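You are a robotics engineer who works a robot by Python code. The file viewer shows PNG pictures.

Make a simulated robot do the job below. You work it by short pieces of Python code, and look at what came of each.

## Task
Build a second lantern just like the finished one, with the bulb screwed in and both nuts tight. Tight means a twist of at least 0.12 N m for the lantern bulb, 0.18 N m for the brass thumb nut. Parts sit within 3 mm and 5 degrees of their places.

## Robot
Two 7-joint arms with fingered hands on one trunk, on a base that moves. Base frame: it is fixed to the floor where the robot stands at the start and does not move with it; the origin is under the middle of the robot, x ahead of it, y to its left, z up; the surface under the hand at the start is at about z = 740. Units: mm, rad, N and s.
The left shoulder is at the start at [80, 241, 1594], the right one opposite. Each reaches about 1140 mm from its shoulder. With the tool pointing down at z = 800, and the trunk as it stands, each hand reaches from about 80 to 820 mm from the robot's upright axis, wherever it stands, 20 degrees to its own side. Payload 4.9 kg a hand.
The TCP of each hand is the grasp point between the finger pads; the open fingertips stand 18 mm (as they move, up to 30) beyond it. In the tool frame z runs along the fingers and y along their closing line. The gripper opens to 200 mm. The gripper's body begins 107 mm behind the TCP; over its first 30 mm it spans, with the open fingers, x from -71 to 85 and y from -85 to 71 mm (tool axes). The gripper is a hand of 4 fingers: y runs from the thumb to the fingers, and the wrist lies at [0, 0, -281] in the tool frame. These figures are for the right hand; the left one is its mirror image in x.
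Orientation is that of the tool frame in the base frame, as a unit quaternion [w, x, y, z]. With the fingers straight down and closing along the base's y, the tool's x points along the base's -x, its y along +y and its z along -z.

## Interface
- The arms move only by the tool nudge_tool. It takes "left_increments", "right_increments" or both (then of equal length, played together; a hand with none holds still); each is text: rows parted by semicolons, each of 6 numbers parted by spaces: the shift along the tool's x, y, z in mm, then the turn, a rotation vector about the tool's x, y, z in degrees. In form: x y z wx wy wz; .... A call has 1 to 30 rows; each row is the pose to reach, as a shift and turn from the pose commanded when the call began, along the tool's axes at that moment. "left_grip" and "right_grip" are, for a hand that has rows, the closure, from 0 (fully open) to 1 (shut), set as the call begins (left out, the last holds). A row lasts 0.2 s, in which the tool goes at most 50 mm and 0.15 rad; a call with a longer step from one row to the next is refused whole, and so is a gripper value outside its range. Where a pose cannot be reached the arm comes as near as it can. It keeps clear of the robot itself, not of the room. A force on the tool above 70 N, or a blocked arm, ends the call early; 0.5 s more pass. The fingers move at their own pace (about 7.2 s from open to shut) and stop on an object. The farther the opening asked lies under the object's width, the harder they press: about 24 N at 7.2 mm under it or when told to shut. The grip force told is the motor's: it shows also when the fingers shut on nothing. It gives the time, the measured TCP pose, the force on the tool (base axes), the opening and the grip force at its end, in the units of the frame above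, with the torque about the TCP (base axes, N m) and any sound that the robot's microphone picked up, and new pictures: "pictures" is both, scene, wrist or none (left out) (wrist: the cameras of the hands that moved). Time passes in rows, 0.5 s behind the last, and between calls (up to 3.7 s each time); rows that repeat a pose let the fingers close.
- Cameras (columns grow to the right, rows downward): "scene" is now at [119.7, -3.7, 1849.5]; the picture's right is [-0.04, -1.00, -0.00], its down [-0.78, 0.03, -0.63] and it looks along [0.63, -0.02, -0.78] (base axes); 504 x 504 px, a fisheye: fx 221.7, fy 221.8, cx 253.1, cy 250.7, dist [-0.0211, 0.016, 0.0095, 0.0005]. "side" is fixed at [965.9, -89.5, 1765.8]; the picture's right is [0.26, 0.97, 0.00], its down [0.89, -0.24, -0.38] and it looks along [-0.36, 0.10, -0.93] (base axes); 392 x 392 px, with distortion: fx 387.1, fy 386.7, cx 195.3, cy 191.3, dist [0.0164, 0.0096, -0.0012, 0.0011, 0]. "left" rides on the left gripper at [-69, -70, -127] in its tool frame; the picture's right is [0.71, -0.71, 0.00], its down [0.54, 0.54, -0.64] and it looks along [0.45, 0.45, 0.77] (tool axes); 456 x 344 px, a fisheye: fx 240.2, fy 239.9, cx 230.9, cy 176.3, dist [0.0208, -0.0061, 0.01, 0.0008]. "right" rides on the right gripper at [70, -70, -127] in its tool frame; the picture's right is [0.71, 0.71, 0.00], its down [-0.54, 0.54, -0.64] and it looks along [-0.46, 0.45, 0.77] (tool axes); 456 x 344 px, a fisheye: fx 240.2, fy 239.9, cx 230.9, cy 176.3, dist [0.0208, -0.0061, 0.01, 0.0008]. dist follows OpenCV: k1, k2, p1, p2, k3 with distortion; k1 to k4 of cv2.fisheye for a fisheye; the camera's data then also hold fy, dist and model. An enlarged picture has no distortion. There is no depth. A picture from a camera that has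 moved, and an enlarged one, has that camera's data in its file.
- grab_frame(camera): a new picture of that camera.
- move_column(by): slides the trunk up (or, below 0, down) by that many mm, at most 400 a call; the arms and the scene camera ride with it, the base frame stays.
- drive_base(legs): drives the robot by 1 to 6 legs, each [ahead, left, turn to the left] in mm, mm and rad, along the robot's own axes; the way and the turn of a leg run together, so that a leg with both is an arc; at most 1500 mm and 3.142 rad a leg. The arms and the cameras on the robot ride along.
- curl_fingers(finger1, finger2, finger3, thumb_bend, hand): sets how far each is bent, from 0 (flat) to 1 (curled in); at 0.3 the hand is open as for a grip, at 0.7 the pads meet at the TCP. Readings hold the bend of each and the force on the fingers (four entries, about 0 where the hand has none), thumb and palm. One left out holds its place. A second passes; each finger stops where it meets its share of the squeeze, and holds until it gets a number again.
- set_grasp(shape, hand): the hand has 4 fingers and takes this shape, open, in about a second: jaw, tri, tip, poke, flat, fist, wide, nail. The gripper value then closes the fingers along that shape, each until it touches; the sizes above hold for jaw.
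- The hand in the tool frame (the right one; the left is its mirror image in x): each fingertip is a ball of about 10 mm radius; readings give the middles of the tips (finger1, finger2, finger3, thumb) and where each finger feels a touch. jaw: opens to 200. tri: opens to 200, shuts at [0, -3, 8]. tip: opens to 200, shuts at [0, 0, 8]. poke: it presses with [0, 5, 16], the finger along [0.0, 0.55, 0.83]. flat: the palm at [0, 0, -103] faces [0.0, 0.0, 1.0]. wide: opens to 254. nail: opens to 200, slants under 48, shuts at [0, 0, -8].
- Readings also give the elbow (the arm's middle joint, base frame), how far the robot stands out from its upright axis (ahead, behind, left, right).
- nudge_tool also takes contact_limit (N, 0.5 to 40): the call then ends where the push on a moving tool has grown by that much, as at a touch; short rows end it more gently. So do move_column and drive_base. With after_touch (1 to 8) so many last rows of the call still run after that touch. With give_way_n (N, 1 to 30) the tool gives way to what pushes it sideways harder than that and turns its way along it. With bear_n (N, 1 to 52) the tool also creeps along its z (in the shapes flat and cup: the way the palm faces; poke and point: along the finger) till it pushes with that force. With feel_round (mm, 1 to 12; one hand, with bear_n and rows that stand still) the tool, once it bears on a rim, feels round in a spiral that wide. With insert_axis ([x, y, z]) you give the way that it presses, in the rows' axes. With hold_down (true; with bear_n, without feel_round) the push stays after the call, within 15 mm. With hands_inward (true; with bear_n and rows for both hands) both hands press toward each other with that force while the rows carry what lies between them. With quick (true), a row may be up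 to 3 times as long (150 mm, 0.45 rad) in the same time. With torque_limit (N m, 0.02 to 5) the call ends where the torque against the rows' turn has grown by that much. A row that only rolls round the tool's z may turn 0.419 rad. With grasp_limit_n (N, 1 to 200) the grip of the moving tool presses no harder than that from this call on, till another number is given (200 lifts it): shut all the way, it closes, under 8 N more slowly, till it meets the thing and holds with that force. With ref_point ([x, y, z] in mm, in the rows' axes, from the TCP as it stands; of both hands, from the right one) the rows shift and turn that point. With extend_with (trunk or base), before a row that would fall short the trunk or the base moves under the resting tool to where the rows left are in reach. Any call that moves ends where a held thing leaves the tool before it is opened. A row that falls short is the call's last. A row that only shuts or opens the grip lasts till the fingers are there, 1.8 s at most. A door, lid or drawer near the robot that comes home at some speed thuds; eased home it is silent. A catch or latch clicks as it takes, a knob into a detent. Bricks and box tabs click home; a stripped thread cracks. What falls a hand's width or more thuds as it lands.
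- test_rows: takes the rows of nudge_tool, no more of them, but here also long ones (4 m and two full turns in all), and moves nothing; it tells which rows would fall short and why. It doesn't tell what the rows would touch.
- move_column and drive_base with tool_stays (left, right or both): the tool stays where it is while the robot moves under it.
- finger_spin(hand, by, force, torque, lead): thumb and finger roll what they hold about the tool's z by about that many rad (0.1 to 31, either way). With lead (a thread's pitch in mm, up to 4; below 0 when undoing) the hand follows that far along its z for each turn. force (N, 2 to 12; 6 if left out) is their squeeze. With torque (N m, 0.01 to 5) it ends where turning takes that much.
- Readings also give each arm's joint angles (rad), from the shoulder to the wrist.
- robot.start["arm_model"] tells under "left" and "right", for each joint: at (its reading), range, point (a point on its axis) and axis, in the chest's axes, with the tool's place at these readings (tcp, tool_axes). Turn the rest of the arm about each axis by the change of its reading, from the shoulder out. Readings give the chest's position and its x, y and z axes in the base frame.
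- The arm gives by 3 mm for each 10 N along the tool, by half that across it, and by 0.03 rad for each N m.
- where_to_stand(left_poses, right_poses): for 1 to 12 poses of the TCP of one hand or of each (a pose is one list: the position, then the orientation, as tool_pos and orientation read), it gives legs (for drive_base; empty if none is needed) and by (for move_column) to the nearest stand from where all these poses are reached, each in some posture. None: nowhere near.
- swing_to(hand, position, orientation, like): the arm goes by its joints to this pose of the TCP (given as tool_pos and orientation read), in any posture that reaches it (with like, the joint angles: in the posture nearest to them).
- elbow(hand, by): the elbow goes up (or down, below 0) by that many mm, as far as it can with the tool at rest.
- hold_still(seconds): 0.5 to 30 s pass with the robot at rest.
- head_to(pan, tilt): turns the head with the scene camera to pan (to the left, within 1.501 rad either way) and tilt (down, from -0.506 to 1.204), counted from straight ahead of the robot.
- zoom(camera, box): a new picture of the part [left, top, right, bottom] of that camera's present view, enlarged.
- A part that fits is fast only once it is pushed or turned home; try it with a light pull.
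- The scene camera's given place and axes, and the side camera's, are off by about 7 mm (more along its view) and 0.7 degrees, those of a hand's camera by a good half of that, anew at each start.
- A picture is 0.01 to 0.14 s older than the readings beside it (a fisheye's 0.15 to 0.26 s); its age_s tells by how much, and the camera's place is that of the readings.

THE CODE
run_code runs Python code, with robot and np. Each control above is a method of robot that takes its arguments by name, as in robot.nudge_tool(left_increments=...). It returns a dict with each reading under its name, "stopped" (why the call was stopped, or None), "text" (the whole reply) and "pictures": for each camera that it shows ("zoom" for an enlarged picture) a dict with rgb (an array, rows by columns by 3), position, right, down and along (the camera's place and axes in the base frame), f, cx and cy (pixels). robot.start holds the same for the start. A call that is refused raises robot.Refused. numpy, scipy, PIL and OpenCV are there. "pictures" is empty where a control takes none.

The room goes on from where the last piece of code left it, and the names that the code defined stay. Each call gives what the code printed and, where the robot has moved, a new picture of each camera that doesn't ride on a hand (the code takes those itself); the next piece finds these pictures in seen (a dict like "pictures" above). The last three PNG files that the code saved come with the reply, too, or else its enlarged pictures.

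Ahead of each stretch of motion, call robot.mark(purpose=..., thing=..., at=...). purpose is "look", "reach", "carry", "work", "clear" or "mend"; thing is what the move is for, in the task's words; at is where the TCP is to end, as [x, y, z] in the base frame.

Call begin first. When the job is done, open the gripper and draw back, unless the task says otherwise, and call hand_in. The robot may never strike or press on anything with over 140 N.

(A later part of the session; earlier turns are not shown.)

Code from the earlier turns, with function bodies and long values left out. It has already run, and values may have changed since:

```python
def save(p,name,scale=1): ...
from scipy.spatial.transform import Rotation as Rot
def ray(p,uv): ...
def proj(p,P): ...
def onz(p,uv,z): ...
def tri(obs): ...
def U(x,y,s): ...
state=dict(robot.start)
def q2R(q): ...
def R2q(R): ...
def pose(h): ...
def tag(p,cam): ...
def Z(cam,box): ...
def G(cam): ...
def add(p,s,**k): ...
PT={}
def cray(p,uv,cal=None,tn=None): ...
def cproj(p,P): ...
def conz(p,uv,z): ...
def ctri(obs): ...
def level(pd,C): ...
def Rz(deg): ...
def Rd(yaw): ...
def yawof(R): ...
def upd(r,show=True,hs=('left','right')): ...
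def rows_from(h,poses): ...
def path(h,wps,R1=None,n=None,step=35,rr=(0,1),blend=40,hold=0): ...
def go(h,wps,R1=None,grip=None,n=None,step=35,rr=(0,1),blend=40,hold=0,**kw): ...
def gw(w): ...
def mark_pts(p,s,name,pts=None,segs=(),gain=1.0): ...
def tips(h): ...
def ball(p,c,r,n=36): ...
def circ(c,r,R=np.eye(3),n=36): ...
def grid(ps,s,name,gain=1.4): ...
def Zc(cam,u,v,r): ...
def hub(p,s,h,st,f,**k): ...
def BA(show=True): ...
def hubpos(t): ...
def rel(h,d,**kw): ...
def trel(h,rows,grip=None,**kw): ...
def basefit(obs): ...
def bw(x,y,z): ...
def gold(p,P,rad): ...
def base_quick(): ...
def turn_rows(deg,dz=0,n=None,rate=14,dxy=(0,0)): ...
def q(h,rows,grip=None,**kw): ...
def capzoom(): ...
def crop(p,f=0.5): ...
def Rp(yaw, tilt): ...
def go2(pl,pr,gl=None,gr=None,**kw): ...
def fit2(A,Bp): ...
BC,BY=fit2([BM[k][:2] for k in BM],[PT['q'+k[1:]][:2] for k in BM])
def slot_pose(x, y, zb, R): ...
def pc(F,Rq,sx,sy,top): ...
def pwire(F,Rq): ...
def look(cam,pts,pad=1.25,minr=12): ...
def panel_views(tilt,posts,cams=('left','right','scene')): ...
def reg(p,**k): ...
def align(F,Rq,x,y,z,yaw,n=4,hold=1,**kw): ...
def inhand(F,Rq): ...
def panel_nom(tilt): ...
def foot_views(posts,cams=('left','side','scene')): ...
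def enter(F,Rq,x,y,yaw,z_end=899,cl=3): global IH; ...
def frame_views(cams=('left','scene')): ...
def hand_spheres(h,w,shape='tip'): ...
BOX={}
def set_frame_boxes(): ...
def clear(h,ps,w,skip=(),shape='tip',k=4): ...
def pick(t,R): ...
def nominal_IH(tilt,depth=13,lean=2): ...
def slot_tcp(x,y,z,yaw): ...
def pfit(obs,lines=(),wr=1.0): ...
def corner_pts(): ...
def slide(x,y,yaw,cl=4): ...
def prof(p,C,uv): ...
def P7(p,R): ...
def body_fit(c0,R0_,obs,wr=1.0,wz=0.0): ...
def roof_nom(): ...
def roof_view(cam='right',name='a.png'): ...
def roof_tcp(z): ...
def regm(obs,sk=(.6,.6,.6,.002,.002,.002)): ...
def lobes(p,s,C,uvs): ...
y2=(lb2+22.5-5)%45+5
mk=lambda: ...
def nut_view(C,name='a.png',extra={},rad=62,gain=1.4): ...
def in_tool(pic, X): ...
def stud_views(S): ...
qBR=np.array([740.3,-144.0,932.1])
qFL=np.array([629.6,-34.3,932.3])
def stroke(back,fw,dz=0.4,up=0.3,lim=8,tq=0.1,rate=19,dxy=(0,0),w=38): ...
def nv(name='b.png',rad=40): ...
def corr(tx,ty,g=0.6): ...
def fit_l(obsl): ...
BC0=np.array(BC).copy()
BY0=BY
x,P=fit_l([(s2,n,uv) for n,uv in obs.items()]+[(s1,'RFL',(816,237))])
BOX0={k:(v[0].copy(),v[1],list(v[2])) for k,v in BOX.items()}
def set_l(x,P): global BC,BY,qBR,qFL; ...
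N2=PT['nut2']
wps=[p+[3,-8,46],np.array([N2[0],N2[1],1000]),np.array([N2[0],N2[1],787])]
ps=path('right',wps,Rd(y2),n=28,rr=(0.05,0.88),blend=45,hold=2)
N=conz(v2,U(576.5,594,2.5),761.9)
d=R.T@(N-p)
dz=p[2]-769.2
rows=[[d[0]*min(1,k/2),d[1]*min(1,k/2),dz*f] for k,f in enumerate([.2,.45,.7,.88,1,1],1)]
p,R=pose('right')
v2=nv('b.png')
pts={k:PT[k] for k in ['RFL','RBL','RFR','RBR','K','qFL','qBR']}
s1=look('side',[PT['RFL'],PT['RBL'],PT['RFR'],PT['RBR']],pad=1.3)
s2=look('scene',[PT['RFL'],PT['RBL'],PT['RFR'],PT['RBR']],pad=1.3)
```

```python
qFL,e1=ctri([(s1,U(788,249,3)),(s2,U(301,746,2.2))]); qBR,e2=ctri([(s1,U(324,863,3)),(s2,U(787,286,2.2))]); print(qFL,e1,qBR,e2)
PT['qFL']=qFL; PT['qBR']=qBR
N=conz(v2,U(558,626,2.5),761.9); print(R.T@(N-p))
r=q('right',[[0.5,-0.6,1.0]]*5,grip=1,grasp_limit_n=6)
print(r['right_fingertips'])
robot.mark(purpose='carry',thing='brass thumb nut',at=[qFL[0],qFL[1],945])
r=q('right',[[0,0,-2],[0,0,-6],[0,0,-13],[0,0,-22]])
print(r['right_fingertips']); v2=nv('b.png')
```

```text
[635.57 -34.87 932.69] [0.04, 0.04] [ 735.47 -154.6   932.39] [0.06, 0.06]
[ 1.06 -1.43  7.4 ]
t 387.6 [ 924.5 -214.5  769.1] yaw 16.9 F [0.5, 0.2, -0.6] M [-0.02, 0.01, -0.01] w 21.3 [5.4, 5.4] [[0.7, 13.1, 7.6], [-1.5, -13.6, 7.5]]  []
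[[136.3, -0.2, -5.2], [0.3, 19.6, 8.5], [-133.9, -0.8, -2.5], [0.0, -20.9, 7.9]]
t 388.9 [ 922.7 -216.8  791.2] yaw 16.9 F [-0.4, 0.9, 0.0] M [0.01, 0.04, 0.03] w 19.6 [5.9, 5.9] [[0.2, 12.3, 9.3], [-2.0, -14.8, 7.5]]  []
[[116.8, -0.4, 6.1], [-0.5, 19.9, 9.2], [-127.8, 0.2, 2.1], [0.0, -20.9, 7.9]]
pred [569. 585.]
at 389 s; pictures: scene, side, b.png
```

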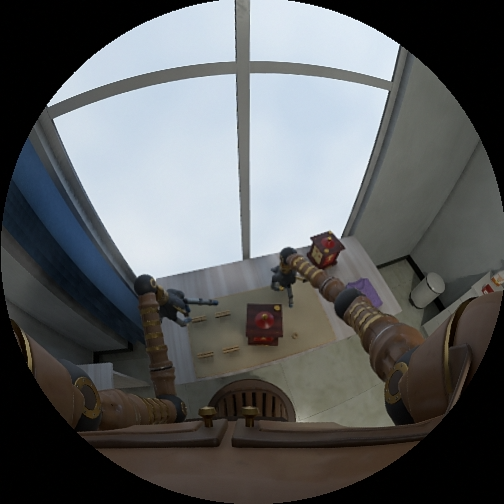

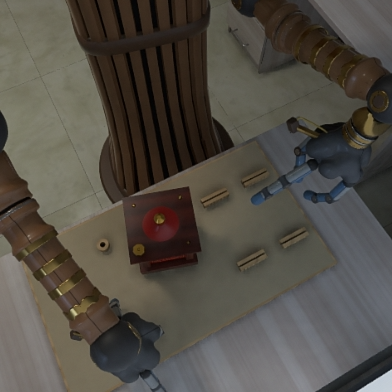

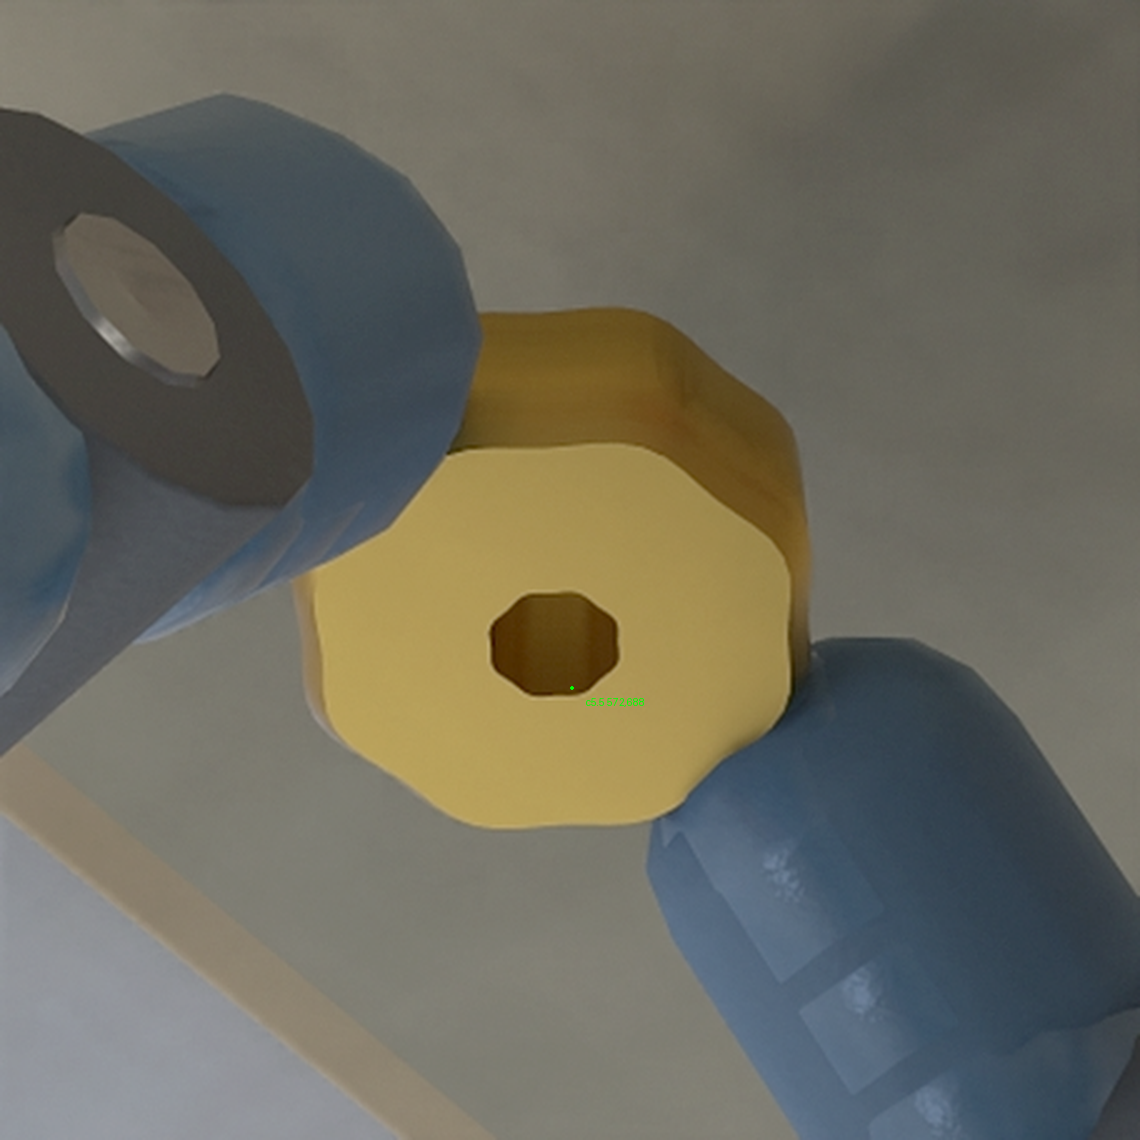

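```python
pl,Rl=pose('left'); print(pl+np.array(state['left_fingertips'])@Rl.T)
p,R=pose('right')
NH2=R.T@(conz(v2,U(554.5,644,2.5),p[2]-7.3)-p); print(NH2)
Rt=Rd(BY+22); tgt=qFL-Rt@[NH2[0],NH2[1],0]; tgt[2]=961
wps=[np.array([p[0],p[1],1008]),np.array([tgt[0],tgt[1],1008]),tgt]
ps=path('right',wps,Rt,n=27,blend=50,hold=2); clear('right',ps,22,k=6)
```

```text
[[ 725.91  107.21 1030.83]
 [ 722.86  240.66  964.76]
 [ 675.6   380.17  939.8 ]
 [ 681.1   233.89  965.42]]
[ 0.34 -1.5   7.3 ]
[('knob', (12.7, 26)), ('nut2', (14.1, 0)), ('pinsFL', (15.1, 28)), ('roof', (24.2, 26)), ('mat', (28.0, 0)), ('postsFL', (32.8, 26))]
at 389 s; pictures: none, as the robot has not moved
```

```python
pls=path('left',[pl+[-20,80,10]],n=14,hold=15)
r=go2(pls,ps)
p,R=pose('right'); print(r['right_fingertips'])
sb=np.array([qFL[0],qFL[1],918.3])
v2=nut_view(p+R@[0,0,25],name='b.png',rad=36,extra={'sb':sb,'n':p+R@NH2})
g=look('right',[PT['RFL'],PT['RBL'],qFL],pad=1.3); mark_pts(g,2.5,'a.png',{k:PT[k] for k in ['RFL','RBL','RFR','RBR','K','qBL']},gain=1.5)
```

```text
t 395.1 stopped: None
left [680.5 319.2 983.7] yaw -79.63 z [  49.2 -308.1 -950.1] F [0.4, 0.4, -0.1] M [0.01, -0.03, 0.02] w 22.6 gf 0.0 [0.0, 0.1, 0.1, 0.1, 0.0, 0.1]
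right [635.7 -33.2 960.9] yaw 17.25 z [    6.2    -1.1 -1000. ] F [0.5, 0.3, -1.3] M [0.02, -0.01, -0.04] w 20.6 gf 6.1 [0.1, 6.6, 0.1, 0.0, 6.4, 0.0]
  left_mean force : [-0.01, -0.09, 0.27]
  right_mean force : [-0.02, 0.08, -0.51]
  right_touch : [None, [-0.9, 13.0, 9.8], None, [-1.9, -12.9, 7.7]]
  left joints allow a turn about the tool's z of : [2.793, -3.142]
  right joints allow a turn about the tool's z of : [4.189, -3.142]
[[116.6, -0.8, 6.1], [-1.6, 19.7, 9.1], [-127.8, 0.2, 2.1], [0.0, -20.9, 7.9]]
pred [564. 581.]
at 395 s; pictures: scene, side, b.png, a.png
```

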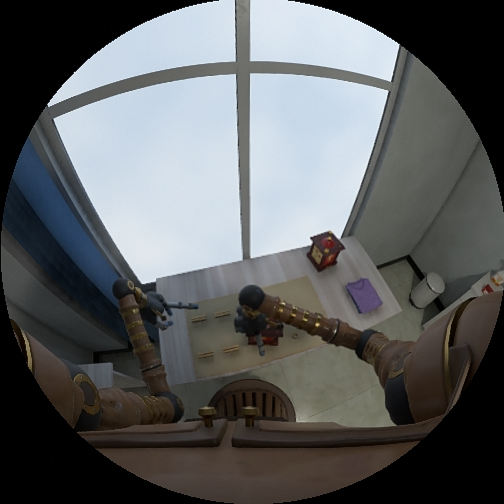

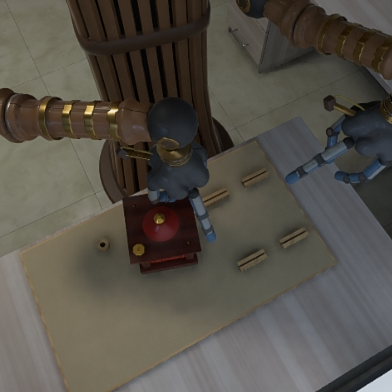

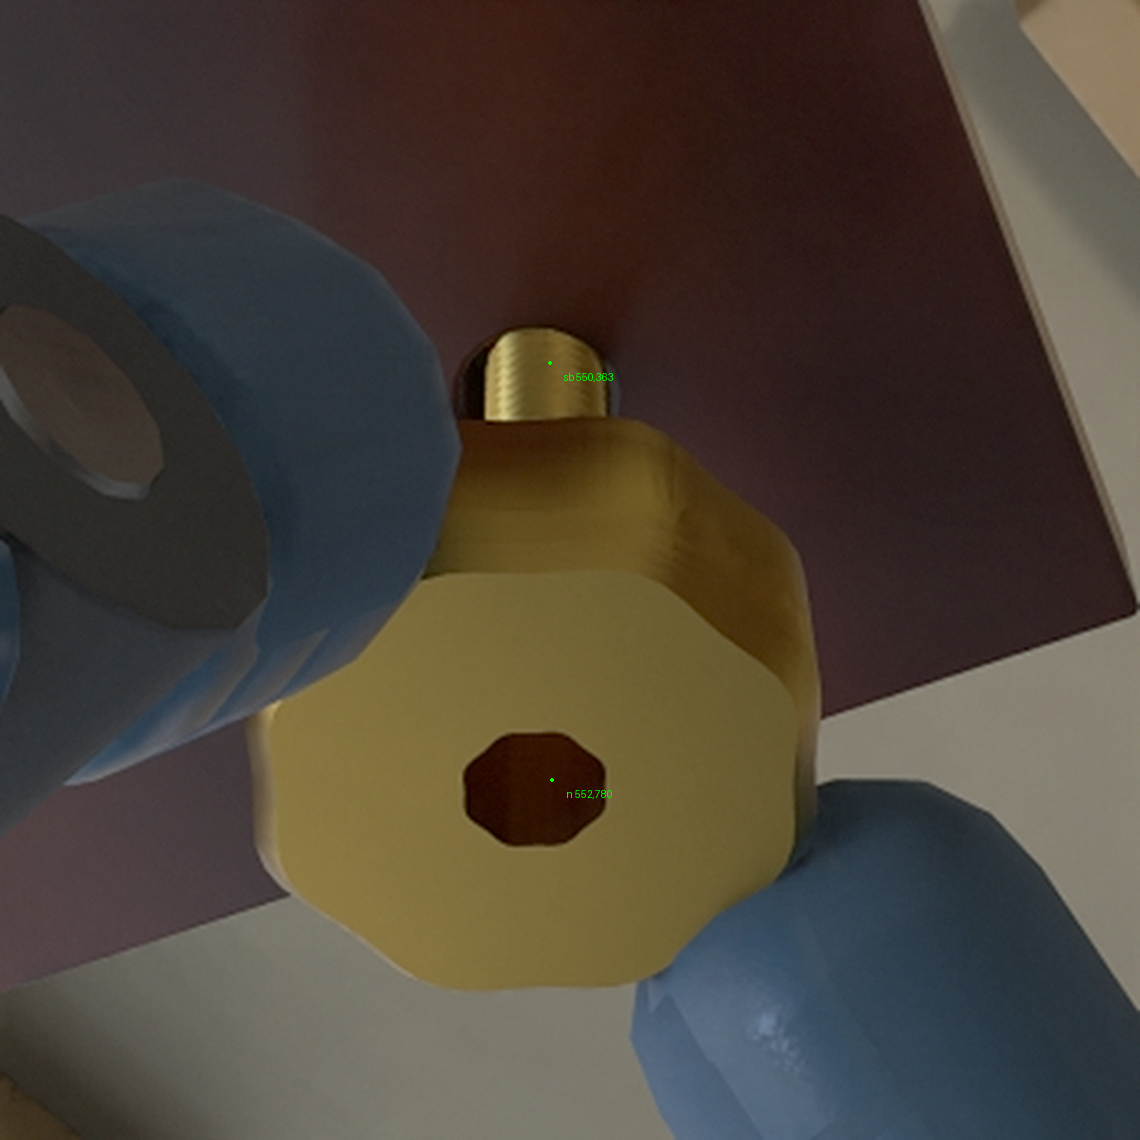

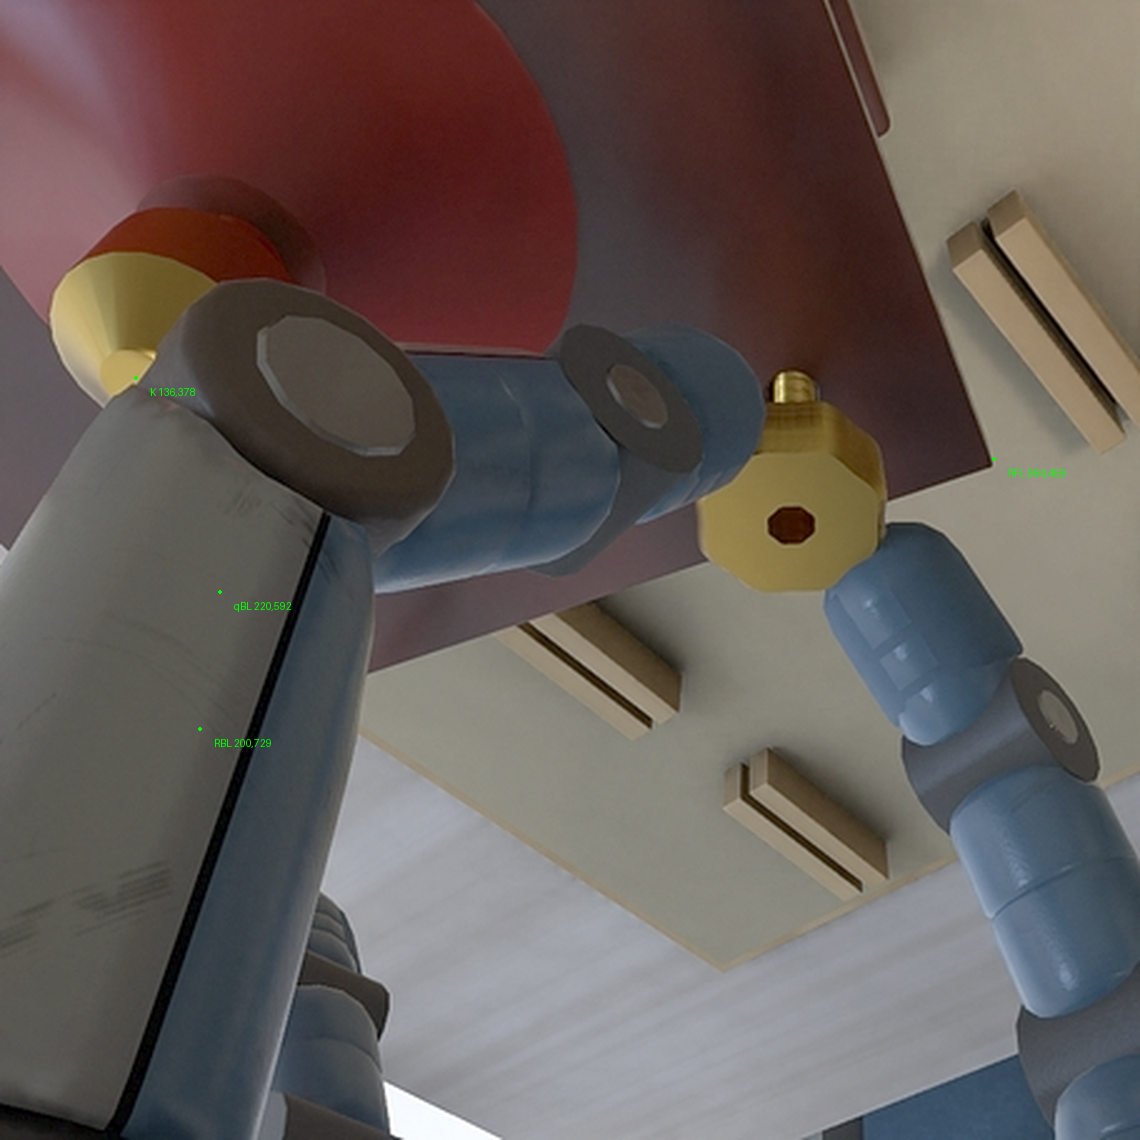

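```python
N=conz(v2,U(535,789,2.5),p[2]-7.3); S=conz(v2,U(546,381,2.5),919.6); print(N,S,R.T@(N-p))
d=R.T@np.array([*(S-N)[:2],0]); print(d)
r=q('right',[[d[0],d[1],1.0*k] for k in range(1,15)],contact_limit=2.5)
print(r['right_fingertips'])
p,R=pose('right')
v2=nut_view(p+R@[0,0,20],name='b.png',rad=36,extra={'sb':S,'n':p+R@NH2})
```

```text
[636.77 -34.65 953.6 ] [635.89 -34.68 919.6 ] [-0.55 -1.69  7.31]
[ 0.85  0.23 -0.01]
t 396.9 [634.4 -31.5 957.2] yaw 17.2 F [0.6, -0.9, 1.4] M [0.0, -0.01, 0.01] w 20.0 [6.5, 6.5] [[0.2, 12.9, 8.6], [-2.1, -12.7, 8.4]] stopped in row 6 (right hand): the force on the tool changed by as much as was asked; the  []
[[116.6, -0.8, 6.1], [0.0, 19.9, 8.6], [-127.8, 0.2, 2.1], [0.0, -20.9, 7.9]]
pred [559. 579.]
at 397 s; pictures: scene, side, b.png
```

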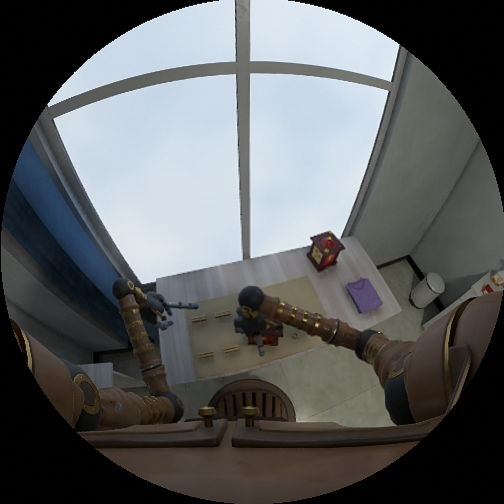

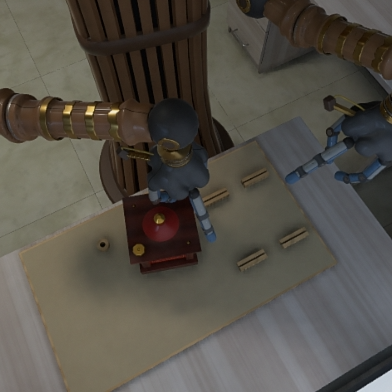

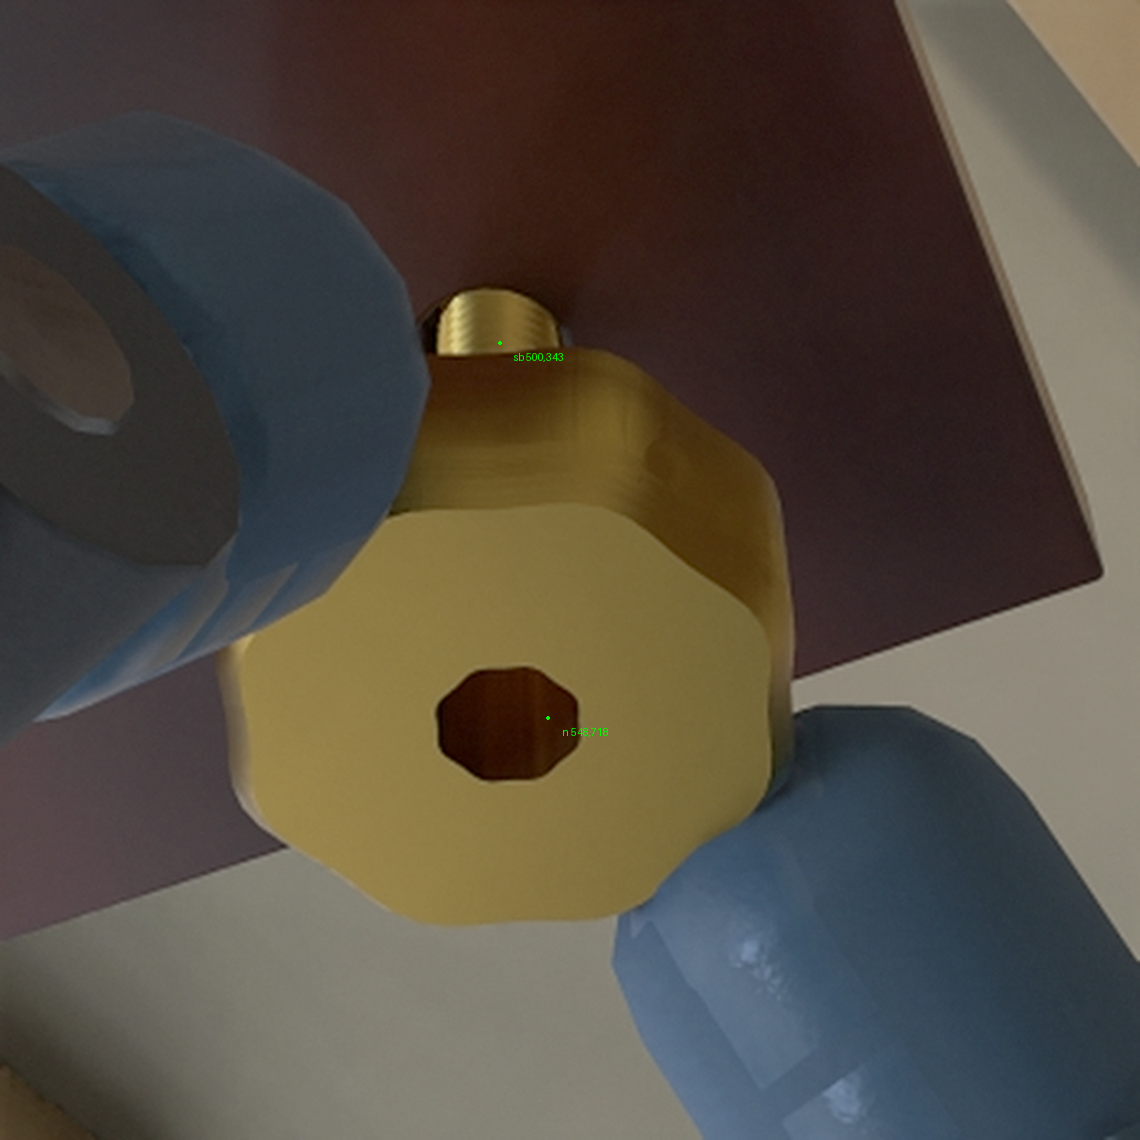

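```python
N=conz(v2,U(507.5,724,2.5),p[2]-7.3); S=conz(v2,U(498,343,2.5),919.6); print(N,S,R.T@(N-p))
d=R.T@np.array([*(S-N)[:2],0]); print(d)
r=q('right',[[d[0],d[1],0]]+[[d[0],d[1],1.0*k] for k in range(1,11)],contact_limit=3.5)
print(r['right_fingertips'])
p,R=pose('right')
v2=nut_view(p+R@[0,0,20],name='b.png',rad=36,extra={'sb':S,'n':p+R@NH2})
```

```text
[636.32 -33.6  949.9 ] [635.99 -34.74 919.6 ] [-1.17 -2.56  7.31]
[ 0.65 -0.99 -0.  ]
t 398.4 [634.6 -33.  955.4] yaw 17.2 F [0.1, 0.4, -0.6] M [0.0, -0.02, -0.01] w 20.7 [6.8, 6.4] [[0.0, 12.6, 8.7], [-2.1, -14.8, 8.0]] stopped in row 5 (right hand): the force on the tool changed by as much as was asked; the  []
[[116.6, -0.8, 6.1], [-0.1, 20.5, 7.3], [-127.8, 0.2, 2.1], [0.0, -20.9, 7.9]]
pred [573. 587.]
at 398 s; pictures: scene, side, b.png
```

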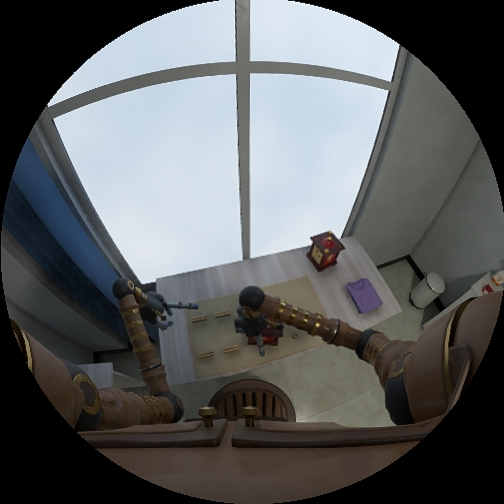

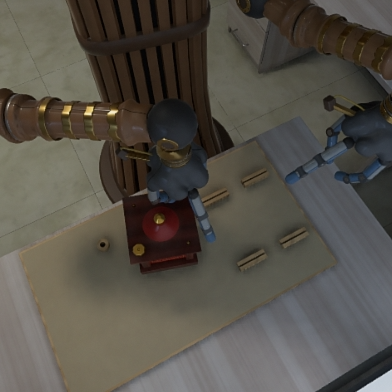

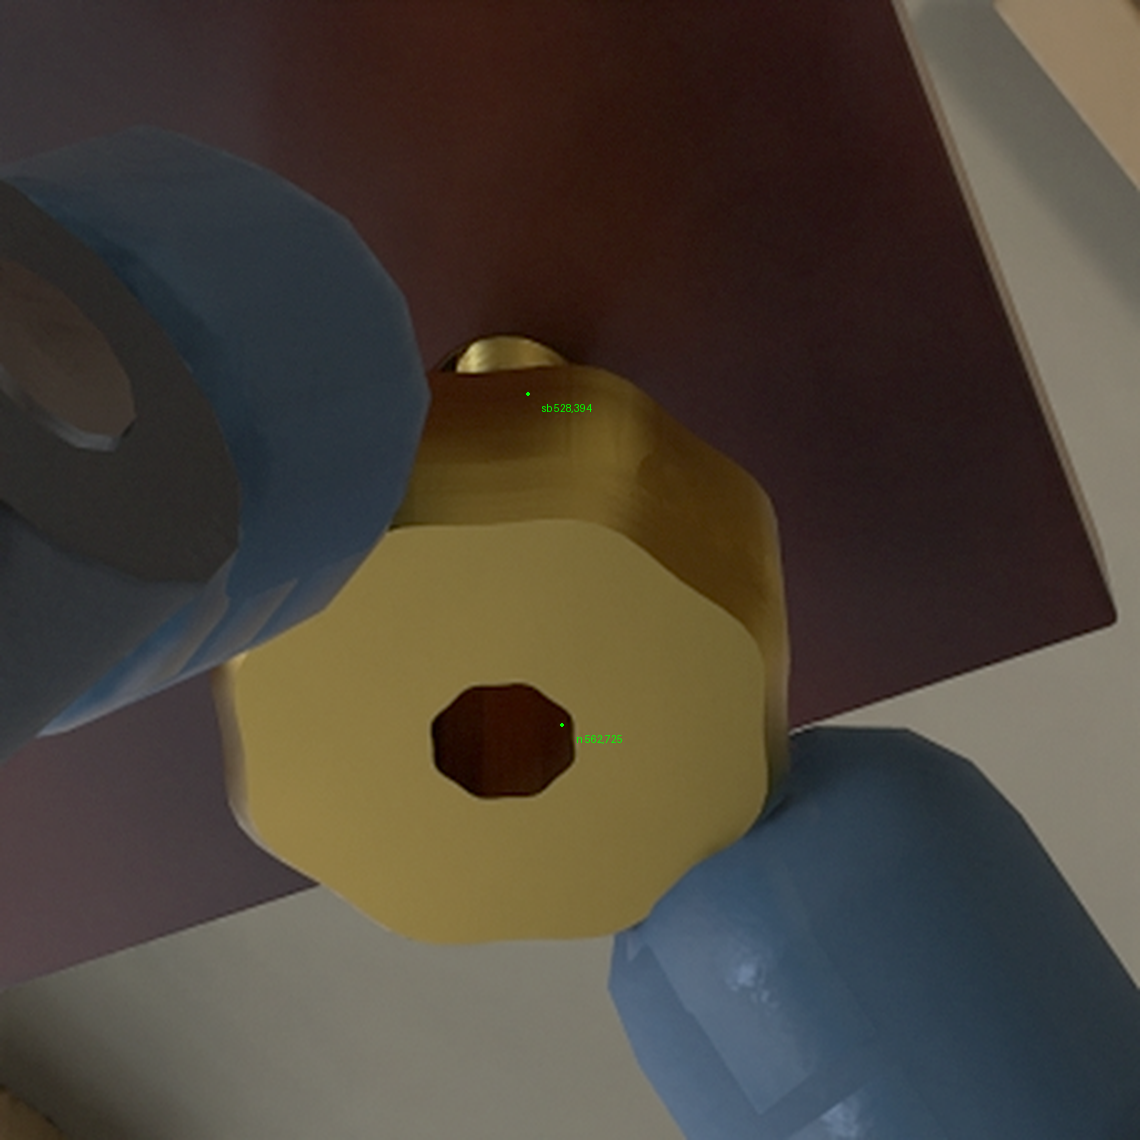

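```python
N=conz(v2,U(503,741,2.5),p[2]-7.3); S=conz(v2,U(512,390,2.5),919.6); print(N,S,R.T@(N-p))
r=q('right',[[0.2,0.2,1.0*k] for k in range(1,9)],contact_limit=3.5)
print(r['right_fingertips']); print(r['stopped'])
p,R=pose('right')
v2=nut_view(p+R@[0,0,20],name='b.png',rad=36,extra={'sb':S,'n':p+R@NH2})
```

```text
[637.53 -34.95 948.1 ] [636.63 -35.28 919.6 ] [-2.18 -2.71  7.32]
t 400.4 [632.8 -34.  948.8] yaw 17.2 F [0.3, 1.4, 0.1] M [0.05, -0.01, 0.0] w 19.4 [6.0, 5.3] [[-1.6, 12.6, 9.0], [-2.9, -12.9, 7.8]]  []
[[116.6, -0.8, 6.1], [0.2, 19.8, 8.7], [-127.8, 0.2, 2.1], [0.0, -20.9, 7.9]]
None
pred [562. 577.]
at 400 s; pictures: scene, side, b.png
```

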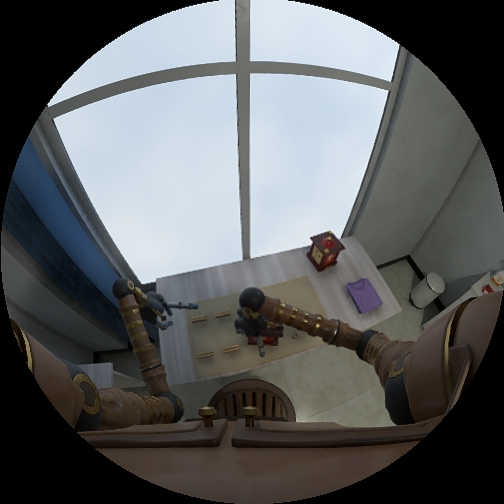

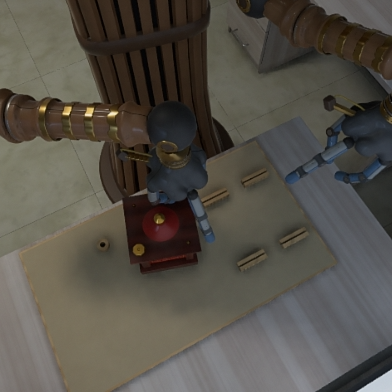

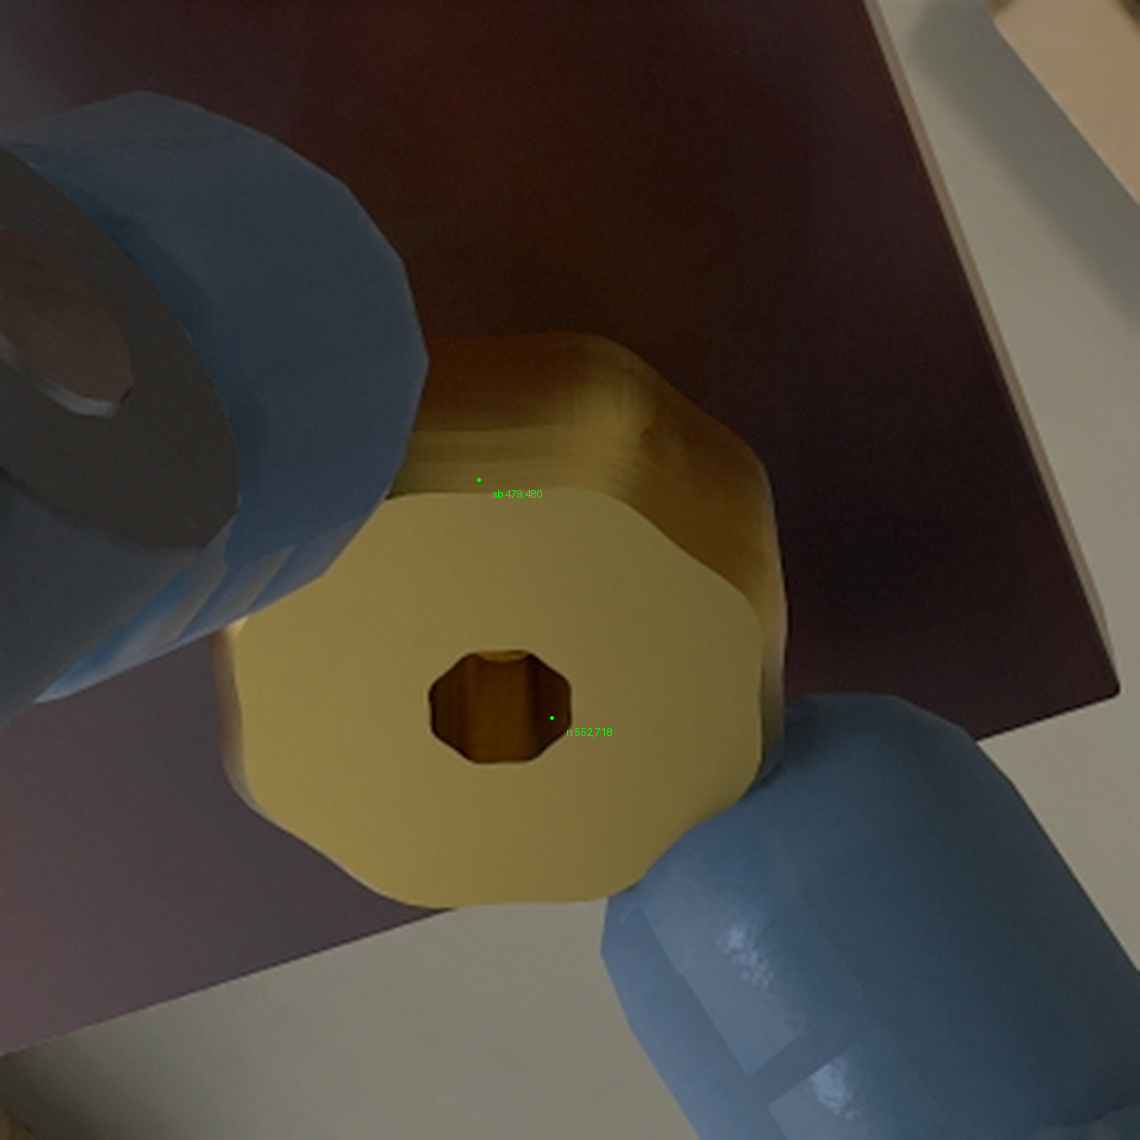

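```python
robot.mark(purpose='work',thing='brass thumb nut',at=[635,-34.5,943])
rows=[[-0.6,0,1.0,0,0,0],[-0.8,0,1.7,0,0,6]]+[[-0.8,0,1.7+0.5*k/7,0,0,6+127*k/7] for k in range(1,8)]
r=q('right',rows,torque_limit=0.1,grasp_limit_n=5,ref_point=[-0.5,-0.5,0])
print(r['right_fingertips']); v2=nv('b.png')
```

```text
t 402.6 [636.7 -33.3 946.8] yaw -115.9 F [0.5, -1.0, 1.2] M [-0.02, -0.01, 0.04] w 19.7 [5.3, 4.6] [[-0.9, 12.5, 7.6], [-1.2, -13.6, 8.1]]  []
[[121.1, 0.1, 3.8], [-0.6, 19.8, 7.7], [-129.1, 0.8, 0.0], [0.2, -19.9, 8.2]]
pred [573. 586.]
at 403 s; pictures: scene, side, b.png
```

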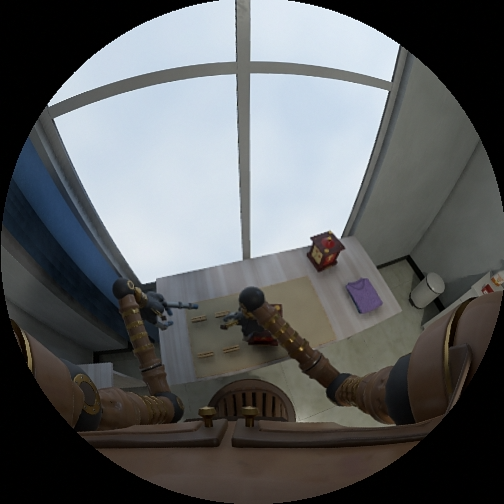

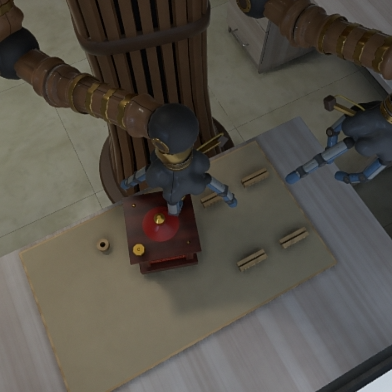

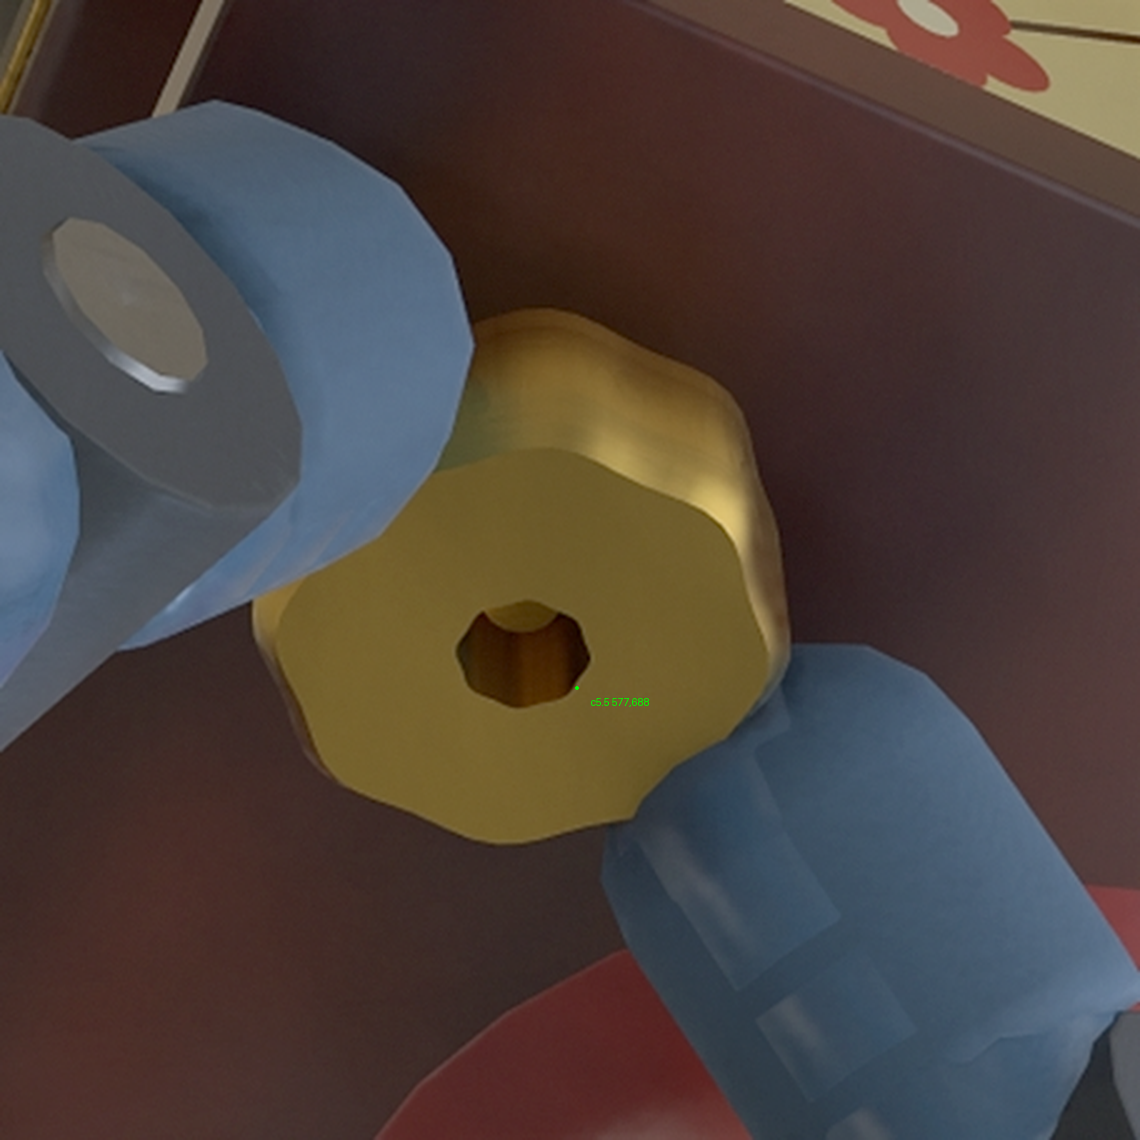

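```python
CT=np.array([635.7,-34.6]); ns=1; errs=[pose('right')[0][:2]-CT]
def run_down(k,lim=5):
    global ns,errs
    for i in range(k):
        p,R=pose('right'); y=yawof(R)
        e=np.mean(errs[-2:],0); d=R.T@np.array([*(-0.5*e),0])
        zt=max(942.8,945.6-0.37*ns); up=float(np.clip(0.6*(zt-p[2]),-1.2,1.0))
        q('right',[[0,0,0]]+turn_rows(-(BY+22.5-y),dz=-up,rate=23,dxy=d[:2]),grip=gw(38))
        errs.append(pose('right')[0][:2]-CT)
        r=q('right',[[0,0,0]]+turn_rows(133,dz=0.3,rate=19),grip=1,grasp_limit_n=lim,torque_limit=0.1)
        errs.append(pose('right')[0][:2]-CT); ns+=1
        t=r['right_touch']; tx=np.mean([a[0] for a in (t[1],t[3]) if a])
        if r['stopped'] or r['right_moment'][2]>0.09 or abs(tx)>2.5: break
    return r
r=run_down(4); print(ns,r['right_fingertips']); v2=nv('b.png')
def sideview(name='a.png'):
    s=look('side',[PT['RFL'],PT['RBL'],PT['RFR'],PT['RBR']],pad=1.3); mark_pts(s,3,name,{k:PT[k] for k in ['RFL','RBL','RFR','RBR','K','qFL','qBR']},gain=1.5); return s
s1=sideview()
```

```text
t 405.2 [636.5 -33.8 944.9] yaw 18.5 F [0.1, 0.3, 0.7] M [-0.03, 0.02, -0.02] w 37.1 [0.1, 0.0] [None, None]  []
t 408.0 [635.2 -35.6 944.6] yaw -115.2 F [-2.1, -1.8, -0.3] M [0.0, 0.05, 0.03] w 17.5 [4.9, 5.7] [[0.1, 11.8, 9.1], [0.2, -12.6, 8.7]]  []
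t 410.8 [634.9 -34.5 946.1] yaw 18.3 F [-0.1, 0.4, 0.5] M [0.01, -0.02, -0.02] w 38.2 [0.1, 0.1] [None, None]  []
t 413.6 [637.1 -33.9 947.1] yaw -115.1 F [-0.6, -1.8, 0.9] M [-0.03, -0.02, 0.04] w 18.6 [5.0, 4.6] [[-0.4, 11.0, 8.8], [-0.8, -13.2, 9.2]]  []
t 416.3 [637.4 -33.7 944. ] yaw 18.3 F [0.3, -0.4, -0.7] M [0.01, -0.01, -0.02] w 37.3 [0.0, 0.0] [None, None]  []
t 419.2 [636.9 -35.3 944.1] yaw -115.6 F [-2.3, -2.0, 1.2] M [-0.02, 0.02, 0.03] w 19.5 [4.7, 6.4] [[-1.0, 11.2, 7.7], [0.4, -13.0, 9.0]]  []
t 422.1 [634.6 -33.2 944.7] yaw 19.1 F [-0.5, 0.9, -0.6] M [0.01, 0.0, -0.01] w 36.2 [0.1, 0.0] [None, None]  []
t 425.1 [634.8 -33.9 943.3] yaw -114.5 F [-1.0, -0.8, 0.6] M [0.04, -0.01, 0.02] w 17.9 [5.5, 5.6] [[-0.9, 13.1, 8.5], [1.3, -11.6, 9.3]]  []
5 [[122.2, -0.9, 3.7], [-0.4, 20.6, 9.6], [-125.5, -0.4, 2.2], [0.0, -19.0, 8.1]]
pred [559. 585.]
at 425 s; pictures: scene, side, b.png, a.png
```

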